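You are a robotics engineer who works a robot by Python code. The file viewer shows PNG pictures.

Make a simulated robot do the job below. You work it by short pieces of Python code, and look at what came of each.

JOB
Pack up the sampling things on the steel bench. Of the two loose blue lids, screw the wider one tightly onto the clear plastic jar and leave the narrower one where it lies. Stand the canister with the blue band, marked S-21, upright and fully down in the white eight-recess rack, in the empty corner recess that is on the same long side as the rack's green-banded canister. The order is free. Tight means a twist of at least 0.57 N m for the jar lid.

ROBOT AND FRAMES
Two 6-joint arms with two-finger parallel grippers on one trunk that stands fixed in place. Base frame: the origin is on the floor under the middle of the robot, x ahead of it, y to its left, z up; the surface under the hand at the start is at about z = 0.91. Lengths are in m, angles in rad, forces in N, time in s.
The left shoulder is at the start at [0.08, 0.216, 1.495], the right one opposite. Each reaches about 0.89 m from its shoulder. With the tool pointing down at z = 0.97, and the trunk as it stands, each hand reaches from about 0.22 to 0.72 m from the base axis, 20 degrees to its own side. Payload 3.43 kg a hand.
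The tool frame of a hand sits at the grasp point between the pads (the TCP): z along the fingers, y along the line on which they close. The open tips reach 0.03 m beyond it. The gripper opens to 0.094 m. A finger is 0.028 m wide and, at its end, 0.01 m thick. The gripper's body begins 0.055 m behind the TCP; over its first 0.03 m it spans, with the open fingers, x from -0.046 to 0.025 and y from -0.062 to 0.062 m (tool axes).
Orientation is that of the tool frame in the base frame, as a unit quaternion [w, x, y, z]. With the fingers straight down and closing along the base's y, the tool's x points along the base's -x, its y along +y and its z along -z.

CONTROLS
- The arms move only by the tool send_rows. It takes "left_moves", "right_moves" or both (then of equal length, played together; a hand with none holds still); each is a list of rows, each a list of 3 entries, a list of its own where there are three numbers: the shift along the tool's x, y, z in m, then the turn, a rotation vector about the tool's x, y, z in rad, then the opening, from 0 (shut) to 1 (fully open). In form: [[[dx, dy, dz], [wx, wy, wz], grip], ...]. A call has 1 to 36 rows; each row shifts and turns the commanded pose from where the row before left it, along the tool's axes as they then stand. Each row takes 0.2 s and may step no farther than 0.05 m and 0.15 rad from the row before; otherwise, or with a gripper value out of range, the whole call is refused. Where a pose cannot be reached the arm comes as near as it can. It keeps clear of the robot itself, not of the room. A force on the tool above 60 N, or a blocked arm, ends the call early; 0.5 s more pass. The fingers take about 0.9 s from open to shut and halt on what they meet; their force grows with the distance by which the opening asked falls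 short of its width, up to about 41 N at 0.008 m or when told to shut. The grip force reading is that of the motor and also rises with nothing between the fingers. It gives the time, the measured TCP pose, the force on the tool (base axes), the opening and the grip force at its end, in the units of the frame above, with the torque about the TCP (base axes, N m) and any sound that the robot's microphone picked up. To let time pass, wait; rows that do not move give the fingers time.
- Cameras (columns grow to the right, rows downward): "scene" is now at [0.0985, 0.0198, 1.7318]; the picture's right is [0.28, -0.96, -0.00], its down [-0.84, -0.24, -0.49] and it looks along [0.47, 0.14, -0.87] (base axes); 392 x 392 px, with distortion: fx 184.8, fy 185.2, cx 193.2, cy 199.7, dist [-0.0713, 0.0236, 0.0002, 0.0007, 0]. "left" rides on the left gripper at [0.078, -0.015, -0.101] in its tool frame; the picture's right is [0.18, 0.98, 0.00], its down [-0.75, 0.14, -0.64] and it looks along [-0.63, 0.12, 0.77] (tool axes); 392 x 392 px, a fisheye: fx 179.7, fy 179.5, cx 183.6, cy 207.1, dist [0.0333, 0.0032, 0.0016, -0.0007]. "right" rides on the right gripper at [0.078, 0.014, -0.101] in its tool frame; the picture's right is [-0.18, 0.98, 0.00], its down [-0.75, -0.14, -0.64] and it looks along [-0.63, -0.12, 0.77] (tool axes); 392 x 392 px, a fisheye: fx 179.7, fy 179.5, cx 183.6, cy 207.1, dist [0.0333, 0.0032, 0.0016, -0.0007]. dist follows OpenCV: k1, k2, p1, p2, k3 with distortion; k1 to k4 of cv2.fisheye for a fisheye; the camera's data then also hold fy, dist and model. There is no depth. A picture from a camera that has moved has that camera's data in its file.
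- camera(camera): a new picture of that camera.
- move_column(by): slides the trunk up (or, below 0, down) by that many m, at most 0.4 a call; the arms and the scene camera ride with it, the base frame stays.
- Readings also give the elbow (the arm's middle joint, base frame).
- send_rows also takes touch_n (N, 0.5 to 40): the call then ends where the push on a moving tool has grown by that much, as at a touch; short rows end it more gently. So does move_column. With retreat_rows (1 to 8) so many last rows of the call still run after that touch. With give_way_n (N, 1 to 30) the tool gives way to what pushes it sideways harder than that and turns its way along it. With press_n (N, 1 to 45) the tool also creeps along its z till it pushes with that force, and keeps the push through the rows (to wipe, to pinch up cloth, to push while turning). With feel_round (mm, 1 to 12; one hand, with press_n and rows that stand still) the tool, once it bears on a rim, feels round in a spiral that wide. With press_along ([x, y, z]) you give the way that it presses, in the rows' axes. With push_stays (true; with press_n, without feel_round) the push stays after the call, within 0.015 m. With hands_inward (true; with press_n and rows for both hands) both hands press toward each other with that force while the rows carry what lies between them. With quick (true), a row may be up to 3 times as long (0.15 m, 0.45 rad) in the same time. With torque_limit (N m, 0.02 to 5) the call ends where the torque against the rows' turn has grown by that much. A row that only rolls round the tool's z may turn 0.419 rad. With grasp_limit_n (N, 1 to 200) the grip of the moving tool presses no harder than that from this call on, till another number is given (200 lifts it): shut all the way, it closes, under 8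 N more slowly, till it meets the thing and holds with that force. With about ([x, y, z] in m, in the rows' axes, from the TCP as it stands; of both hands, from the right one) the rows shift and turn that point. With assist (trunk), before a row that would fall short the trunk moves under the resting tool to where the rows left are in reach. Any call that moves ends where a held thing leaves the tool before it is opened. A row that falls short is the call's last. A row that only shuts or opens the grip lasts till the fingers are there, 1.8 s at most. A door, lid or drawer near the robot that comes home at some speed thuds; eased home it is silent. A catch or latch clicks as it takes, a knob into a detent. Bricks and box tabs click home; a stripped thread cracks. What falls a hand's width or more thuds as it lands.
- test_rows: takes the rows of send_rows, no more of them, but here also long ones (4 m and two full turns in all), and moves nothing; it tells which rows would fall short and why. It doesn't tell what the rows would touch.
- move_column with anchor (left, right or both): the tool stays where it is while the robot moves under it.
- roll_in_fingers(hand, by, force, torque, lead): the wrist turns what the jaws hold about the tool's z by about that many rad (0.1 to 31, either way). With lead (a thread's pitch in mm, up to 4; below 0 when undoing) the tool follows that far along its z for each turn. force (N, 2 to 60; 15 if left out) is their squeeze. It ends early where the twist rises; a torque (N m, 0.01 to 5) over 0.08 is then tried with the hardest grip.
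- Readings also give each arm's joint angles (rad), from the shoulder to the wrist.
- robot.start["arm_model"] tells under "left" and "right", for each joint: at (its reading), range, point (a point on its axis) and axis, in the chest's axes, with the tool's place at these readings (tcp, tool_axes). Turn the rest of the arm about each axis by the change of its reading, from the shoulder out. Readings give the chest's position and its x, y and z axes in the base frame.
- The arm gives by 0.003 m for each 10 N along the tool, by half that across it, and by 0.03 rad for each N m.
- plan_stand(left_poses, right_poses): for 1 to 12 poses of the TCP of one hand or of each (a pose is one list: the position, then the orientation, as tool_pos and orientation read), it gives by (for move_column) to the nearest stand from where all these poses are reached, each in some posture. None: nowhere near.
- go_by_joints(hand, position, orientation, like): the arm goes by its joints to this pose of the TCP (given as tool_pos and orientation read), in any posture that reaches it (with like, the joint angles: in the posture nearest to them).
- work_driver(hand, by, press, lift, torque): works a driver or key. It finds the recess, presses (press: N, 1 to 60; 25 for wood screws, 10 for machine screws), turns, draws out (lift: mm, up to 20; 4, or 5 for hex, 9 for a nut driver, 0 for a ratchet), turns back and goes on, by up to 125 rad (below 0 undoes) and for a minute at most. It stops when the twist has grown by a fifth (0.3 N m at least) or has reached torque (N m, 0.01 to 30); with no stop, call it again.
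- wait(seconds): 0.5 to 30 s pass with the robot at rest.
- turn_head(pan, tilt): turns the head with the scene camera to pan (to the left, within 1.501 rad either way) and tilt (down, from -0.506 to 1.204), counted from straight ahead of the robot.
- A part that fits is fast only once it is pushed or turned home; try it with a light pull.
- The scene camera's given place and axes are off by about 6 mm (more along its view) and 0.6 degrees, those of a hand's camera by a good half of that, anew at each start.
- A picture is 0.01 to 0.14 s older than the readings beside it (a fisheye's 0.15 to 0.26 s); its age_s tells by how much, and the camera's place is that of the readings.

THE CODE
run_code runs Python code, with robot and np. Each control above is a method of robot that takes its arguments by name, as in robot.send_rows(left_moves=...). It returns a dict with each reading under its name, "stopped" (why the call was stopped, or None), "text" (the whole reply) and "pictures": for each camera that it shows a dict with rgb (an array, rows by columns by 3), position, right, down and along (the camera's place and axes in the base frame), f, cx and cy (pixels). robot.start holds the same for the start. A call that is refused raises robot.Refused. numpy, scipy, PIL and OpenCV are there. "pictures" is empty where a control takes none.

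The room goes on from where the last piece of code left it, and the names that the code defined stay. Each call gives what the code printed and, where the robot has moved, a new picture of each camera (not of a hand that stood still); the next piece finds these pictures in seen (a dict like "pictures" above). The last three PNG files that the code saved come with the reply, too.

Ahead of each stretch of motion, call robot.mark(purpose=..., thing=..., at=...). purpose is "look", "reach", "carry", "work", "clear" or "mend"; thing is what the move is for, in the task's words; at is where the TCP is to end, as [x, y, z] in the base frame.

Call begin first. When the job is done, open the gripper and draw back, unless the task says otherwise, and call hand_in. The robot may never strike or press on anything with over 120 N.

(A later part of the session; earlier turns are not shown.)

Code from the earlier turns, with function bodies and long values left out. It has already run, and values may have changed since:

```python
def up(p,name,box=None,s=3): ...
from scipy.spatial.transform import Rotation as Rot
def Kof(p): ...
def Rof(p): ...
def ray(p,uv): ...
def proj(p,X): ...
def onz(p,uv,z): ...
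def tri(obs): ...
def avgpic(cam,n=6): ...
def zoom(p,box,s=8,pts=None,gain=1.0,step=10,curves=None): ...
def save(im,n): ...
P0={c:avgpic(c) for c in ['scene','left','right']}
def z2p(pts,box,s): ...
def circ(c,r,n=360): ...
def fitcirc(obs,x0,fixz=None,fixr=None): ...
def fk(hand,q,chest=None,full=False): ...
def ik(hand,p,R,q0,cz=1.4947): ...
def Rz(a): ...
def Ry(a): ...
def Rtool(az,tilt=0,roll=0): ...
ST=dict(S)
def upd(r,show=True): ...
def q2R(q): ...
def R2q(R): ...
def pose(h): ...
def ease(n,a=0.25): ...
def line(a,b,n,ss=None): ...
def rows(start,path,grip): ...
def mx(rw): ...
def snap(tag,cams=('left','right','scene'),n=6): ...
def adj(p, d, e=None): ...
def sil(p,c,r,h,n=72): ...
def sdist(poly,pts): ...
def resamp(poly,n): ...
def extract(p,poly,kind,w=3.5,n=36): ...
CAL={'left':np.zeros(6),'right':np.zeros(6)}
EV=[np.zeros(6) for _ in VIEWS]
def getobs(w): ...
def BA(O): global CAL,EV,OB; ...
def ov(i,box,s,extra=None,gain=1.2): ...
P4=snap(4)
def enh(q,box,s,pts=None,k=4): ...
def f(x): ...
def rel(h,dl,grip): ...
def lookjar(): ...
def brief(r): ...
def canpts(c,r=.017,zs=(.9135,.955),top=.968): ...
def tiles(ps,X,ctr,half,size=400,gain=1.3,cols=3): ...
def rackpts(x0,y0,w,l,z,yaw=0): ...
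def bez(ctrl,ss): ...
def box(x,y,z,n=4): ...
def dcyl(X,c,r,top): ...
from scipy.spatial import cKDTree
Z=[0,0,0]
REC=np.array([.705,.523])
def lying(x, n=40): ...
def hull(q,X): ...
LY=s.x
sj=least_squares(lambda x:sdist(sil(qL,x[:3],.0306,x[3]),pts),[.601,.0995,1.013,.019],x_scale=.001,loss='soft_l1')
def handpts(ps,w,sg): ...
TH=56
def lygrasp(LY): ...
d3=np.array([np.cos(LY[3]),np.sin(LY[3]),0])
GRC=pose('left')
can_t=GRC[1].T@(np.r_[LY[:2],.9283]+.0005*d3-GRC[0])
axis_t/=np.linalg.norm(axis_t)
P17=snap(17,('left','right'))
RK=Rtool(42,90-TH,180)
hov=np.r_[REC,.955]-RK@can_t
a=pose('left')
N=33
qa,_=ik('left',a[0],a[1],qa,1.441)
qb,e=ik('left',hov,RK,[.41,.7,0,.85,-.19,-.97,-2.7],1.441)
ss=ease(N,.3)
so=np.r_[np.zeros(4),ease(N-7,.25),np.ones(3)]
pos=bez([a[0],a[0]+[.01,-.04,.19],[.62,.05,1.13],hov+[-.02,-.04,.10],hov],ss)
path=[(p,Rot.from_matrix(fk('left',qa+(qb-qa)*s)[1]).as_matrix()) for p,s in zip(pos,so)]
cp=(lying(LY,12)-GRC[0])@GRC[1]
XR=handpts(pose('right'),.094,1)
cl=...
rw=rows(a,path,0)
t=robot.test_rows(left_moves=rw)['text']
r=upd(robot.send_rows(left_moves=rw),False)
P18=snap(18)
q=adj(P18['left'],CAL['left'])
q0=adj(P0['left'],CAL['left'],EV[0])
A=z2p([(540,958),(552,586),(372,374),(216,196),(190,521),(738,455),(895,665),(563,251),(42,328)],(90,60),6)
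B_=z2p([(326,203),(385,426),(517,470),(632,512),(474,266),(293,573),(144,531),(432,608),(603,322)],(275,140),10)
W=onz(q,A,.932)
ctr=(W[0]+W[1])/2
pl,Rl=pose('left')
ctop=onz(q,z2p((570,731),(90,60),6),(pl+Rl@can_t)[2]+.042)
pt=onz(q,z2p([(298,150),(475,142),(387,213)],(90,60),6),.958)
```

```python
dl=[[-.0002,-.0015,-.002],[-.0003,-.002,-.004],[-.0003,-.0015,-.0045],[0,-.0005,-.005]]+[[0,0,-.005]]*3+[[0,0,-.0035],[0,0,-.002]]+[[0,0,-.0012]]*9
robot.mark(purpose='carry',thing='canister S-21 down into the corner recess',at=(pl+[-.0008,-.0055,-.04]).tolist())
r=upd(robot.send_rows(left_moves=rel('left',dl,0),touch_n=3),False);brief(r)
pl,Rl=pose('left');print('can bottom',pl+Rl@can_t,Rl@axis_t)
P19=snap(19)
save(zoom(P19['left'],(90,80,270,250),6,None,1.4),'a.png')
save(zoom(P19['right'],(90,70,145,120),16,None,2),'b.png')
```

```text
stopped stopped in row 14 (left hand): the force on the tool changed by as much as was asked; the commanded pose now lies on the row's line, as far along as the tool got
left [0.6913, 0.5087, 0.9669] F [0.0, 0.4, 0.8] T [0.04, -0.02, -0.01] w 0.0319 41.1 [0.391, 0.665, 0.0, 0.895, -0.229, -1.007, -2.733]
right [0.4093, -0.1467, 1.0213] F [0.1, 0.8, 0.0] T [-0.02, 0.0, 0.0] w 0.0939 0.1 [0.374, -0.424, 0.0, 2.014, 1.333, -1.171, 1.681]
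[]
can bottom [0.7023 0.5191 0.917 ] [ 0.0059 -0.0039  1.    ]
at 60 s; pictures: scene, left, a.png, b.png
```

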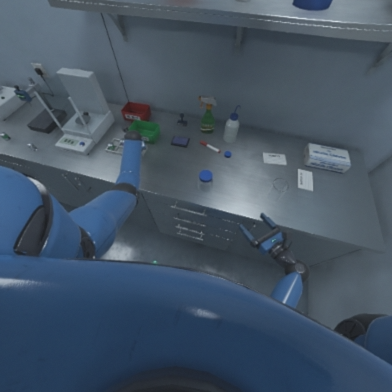

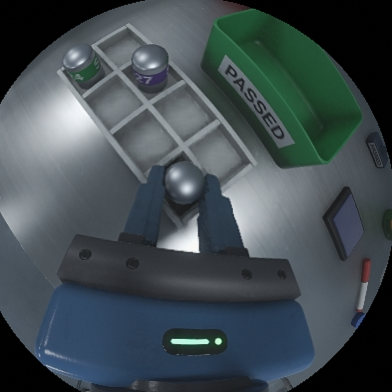

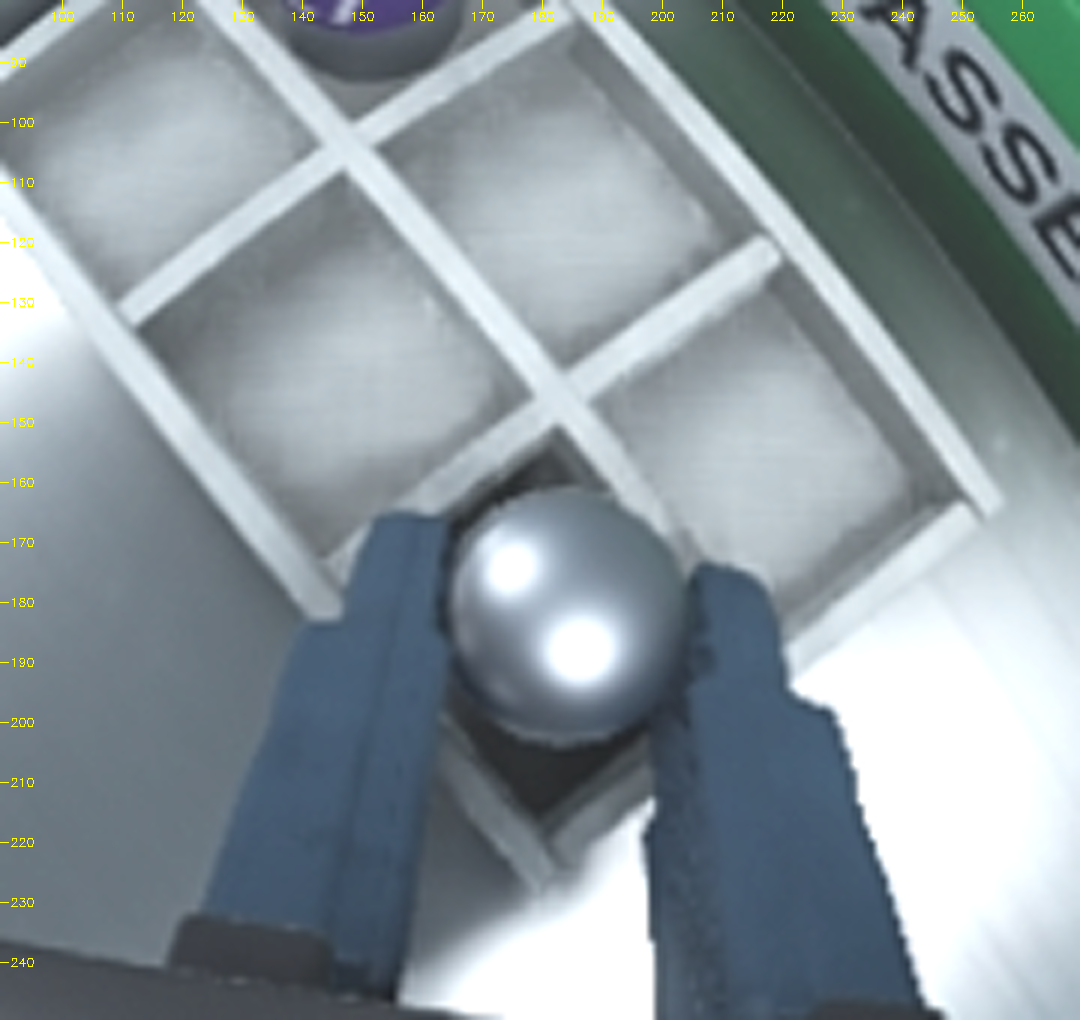

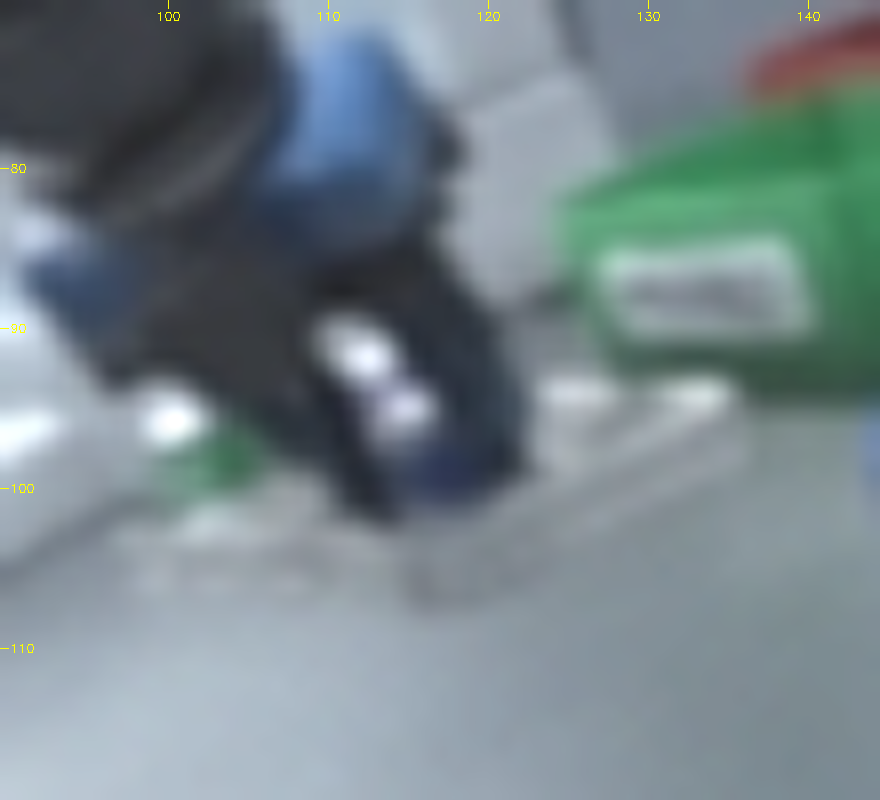

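```python
a=pose('left');end=a[0]+[-.085,-.075,.11]
robot.mark(purpose='clear',thing='canister S-21 in the white rack',at=end.tolist())
pos=bez([a[0],a[0]+[-.01,-.009,.06],end],ease(11,.4))
rw=[[Z,Z,.32],[Z,Z,.47]]+rows(a,[(p,a[1]) for p in pos],np.r_[[.47]*3,np.linspace(.54,1,8)])
r=upd(robot.send_rows(left_moves=rw));
P20=snap(20)
up(P20['left'],'a.png',(60,0,310,200),5)
save(zoom(P20['right'],(85,65,255,160),7,None,1.6),'b.png')
save(np.vstack([zoom(P20['scene'],(90,100,350,215),5,None,1.3),zoom(P4['scene'],(90,100,350,215),5,None,1.3)]),'c.png')
```

```text
clock: 63.2
left_tool_pos: [0.6064, 0.4326, 1.0772]
left_orientation: [-0.107, 0.893, 0.341, 0.275]
left_wrist_force: [-0.2, 0.0, -0.2]
left_torque: [-0.01, -0.01, 0.05]
left_width: 0.094
left_grasp_force: 0.0
left_joint angles: [0.309, 0.382, 0.0, 1.717, -0.234, -1.543, -2.782]
left_elbow: [0.2402, 0.2657, 1.1149]
right_tool_pos: [0.4094, -0.1467, 1.0213]
right_orientation: [-0.24, 0.718, 0.298, 0.581]
right_wrist_force: [-0.4, 0.4, -0.5]
right_torque: [-0.02, -0.01, -0.02]
right_width: 0.0939
right_grasp_force: 0.0
right_joint angles: [0.374, -0.424, 0.0, 2.014, 1.333, -1.171, 1.681]
right_elbow: [-0.0283, -0.1739, 1.098]
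left joints allow a turn about the tool's z of: [0.175, -5.76]
trunk travel left (down, up): [-0.772, 0.068]
chest position: [0.0014, 0.0001, 1.441]
chest axes: [[1.0, 0.0, -0.0003], [0.0, 1.0, 0.0], [0.0003, 0.0, 1.0]]
head pan, tilt: [0.283, 1.056]
at 63 s; pictures: scene, left, a.png, b.png, c.png
```

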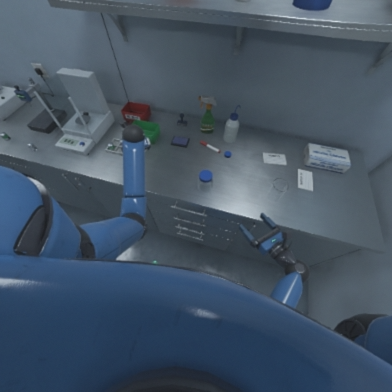

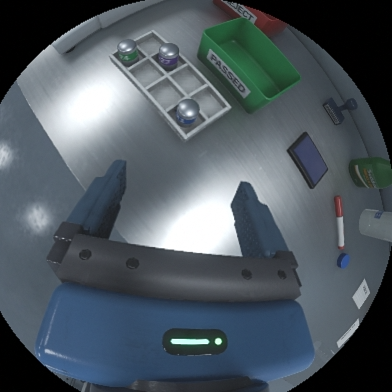

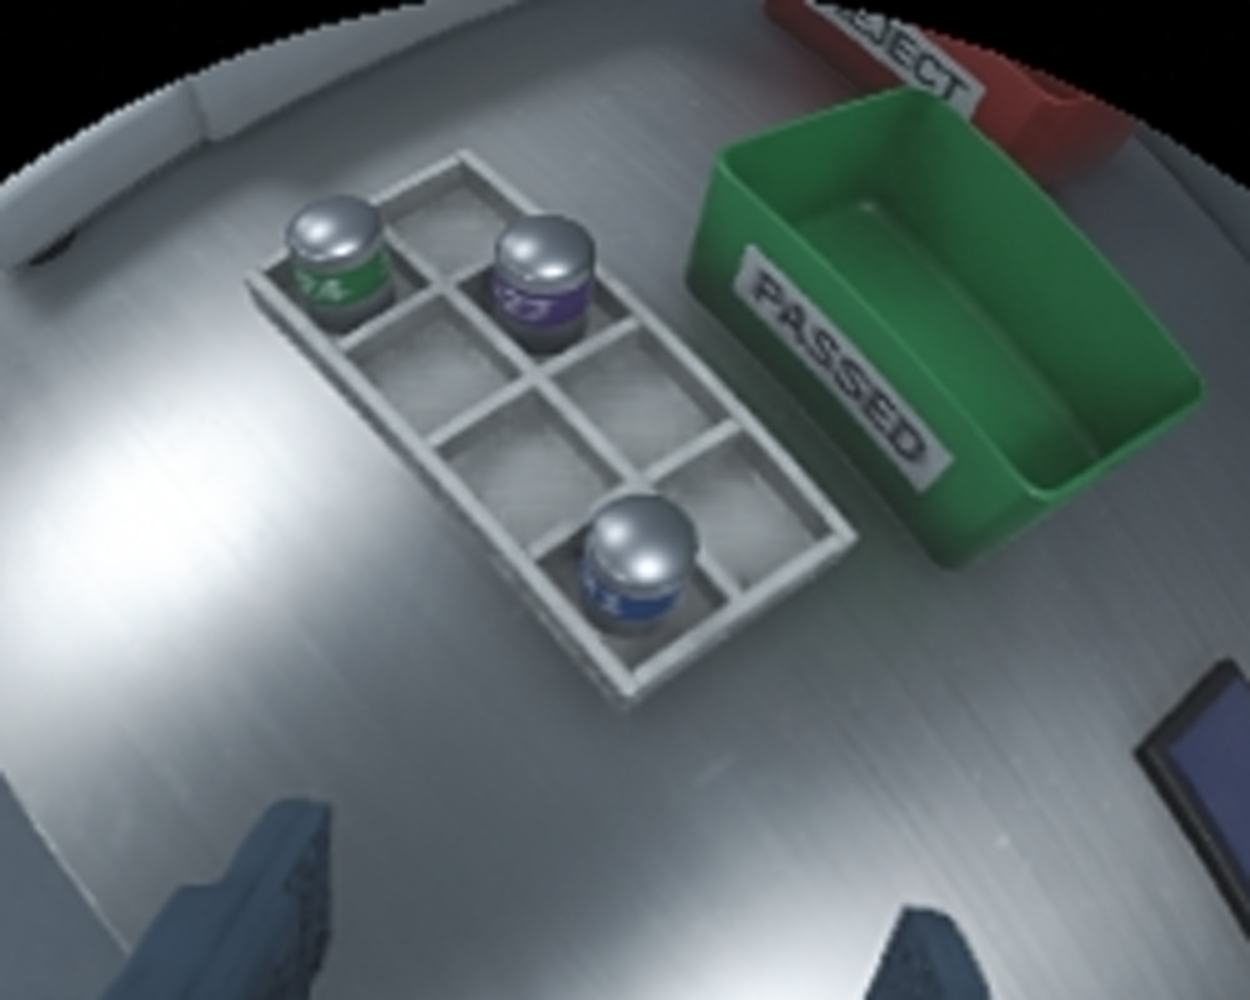

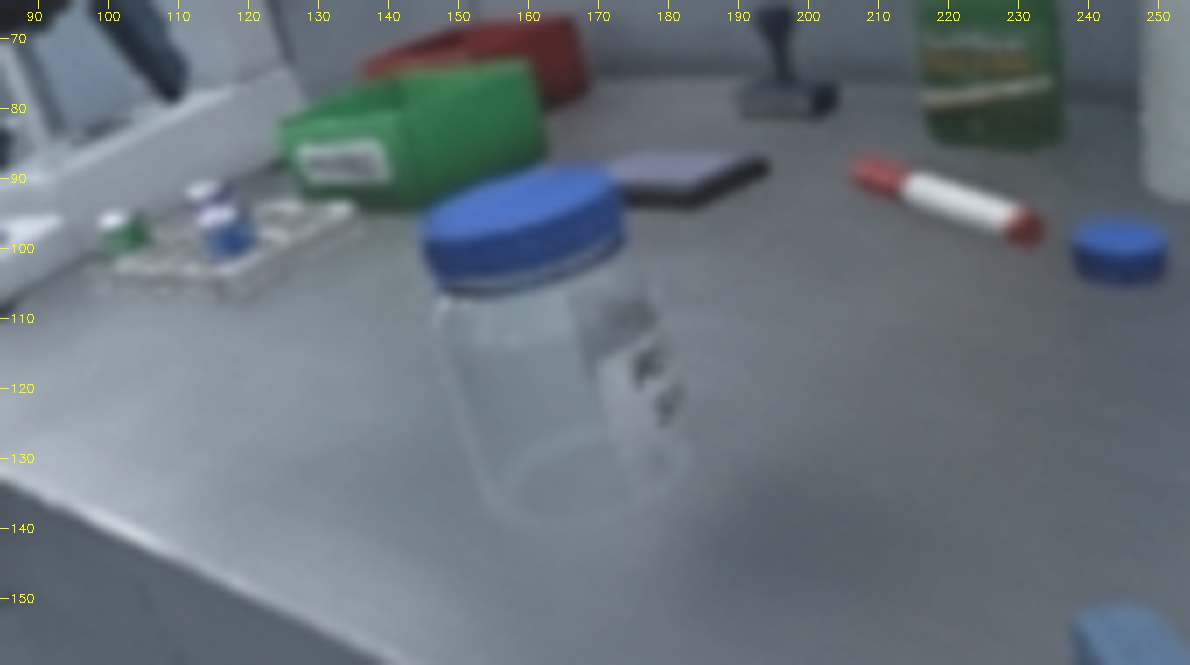

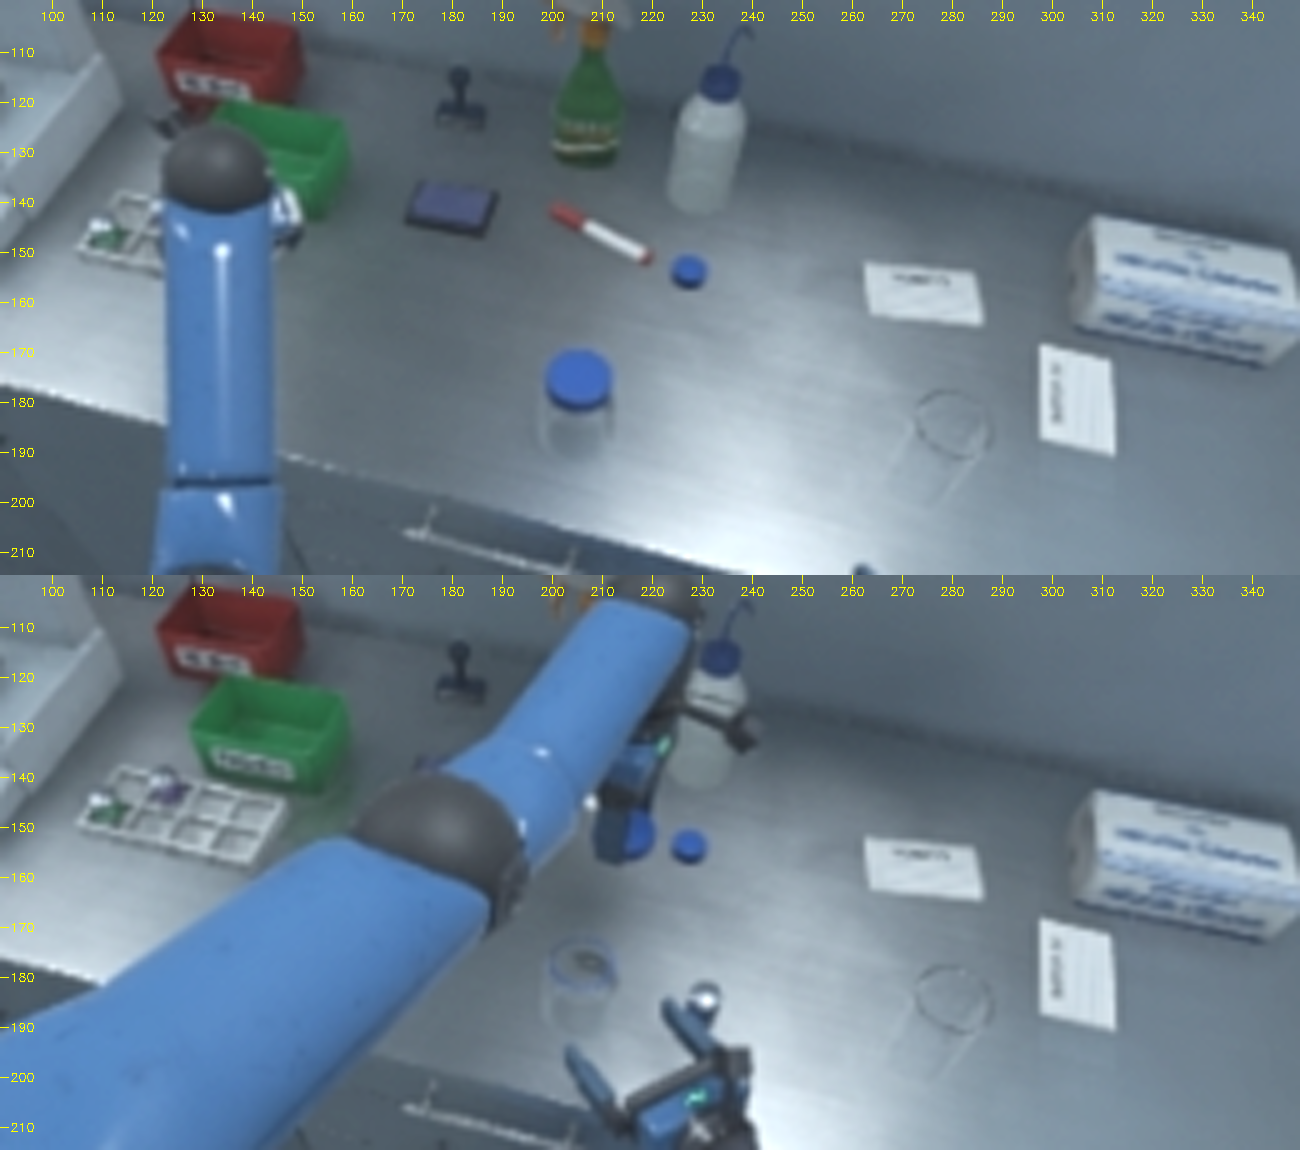

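Request:
hand_in()

```text
Handed in.
```

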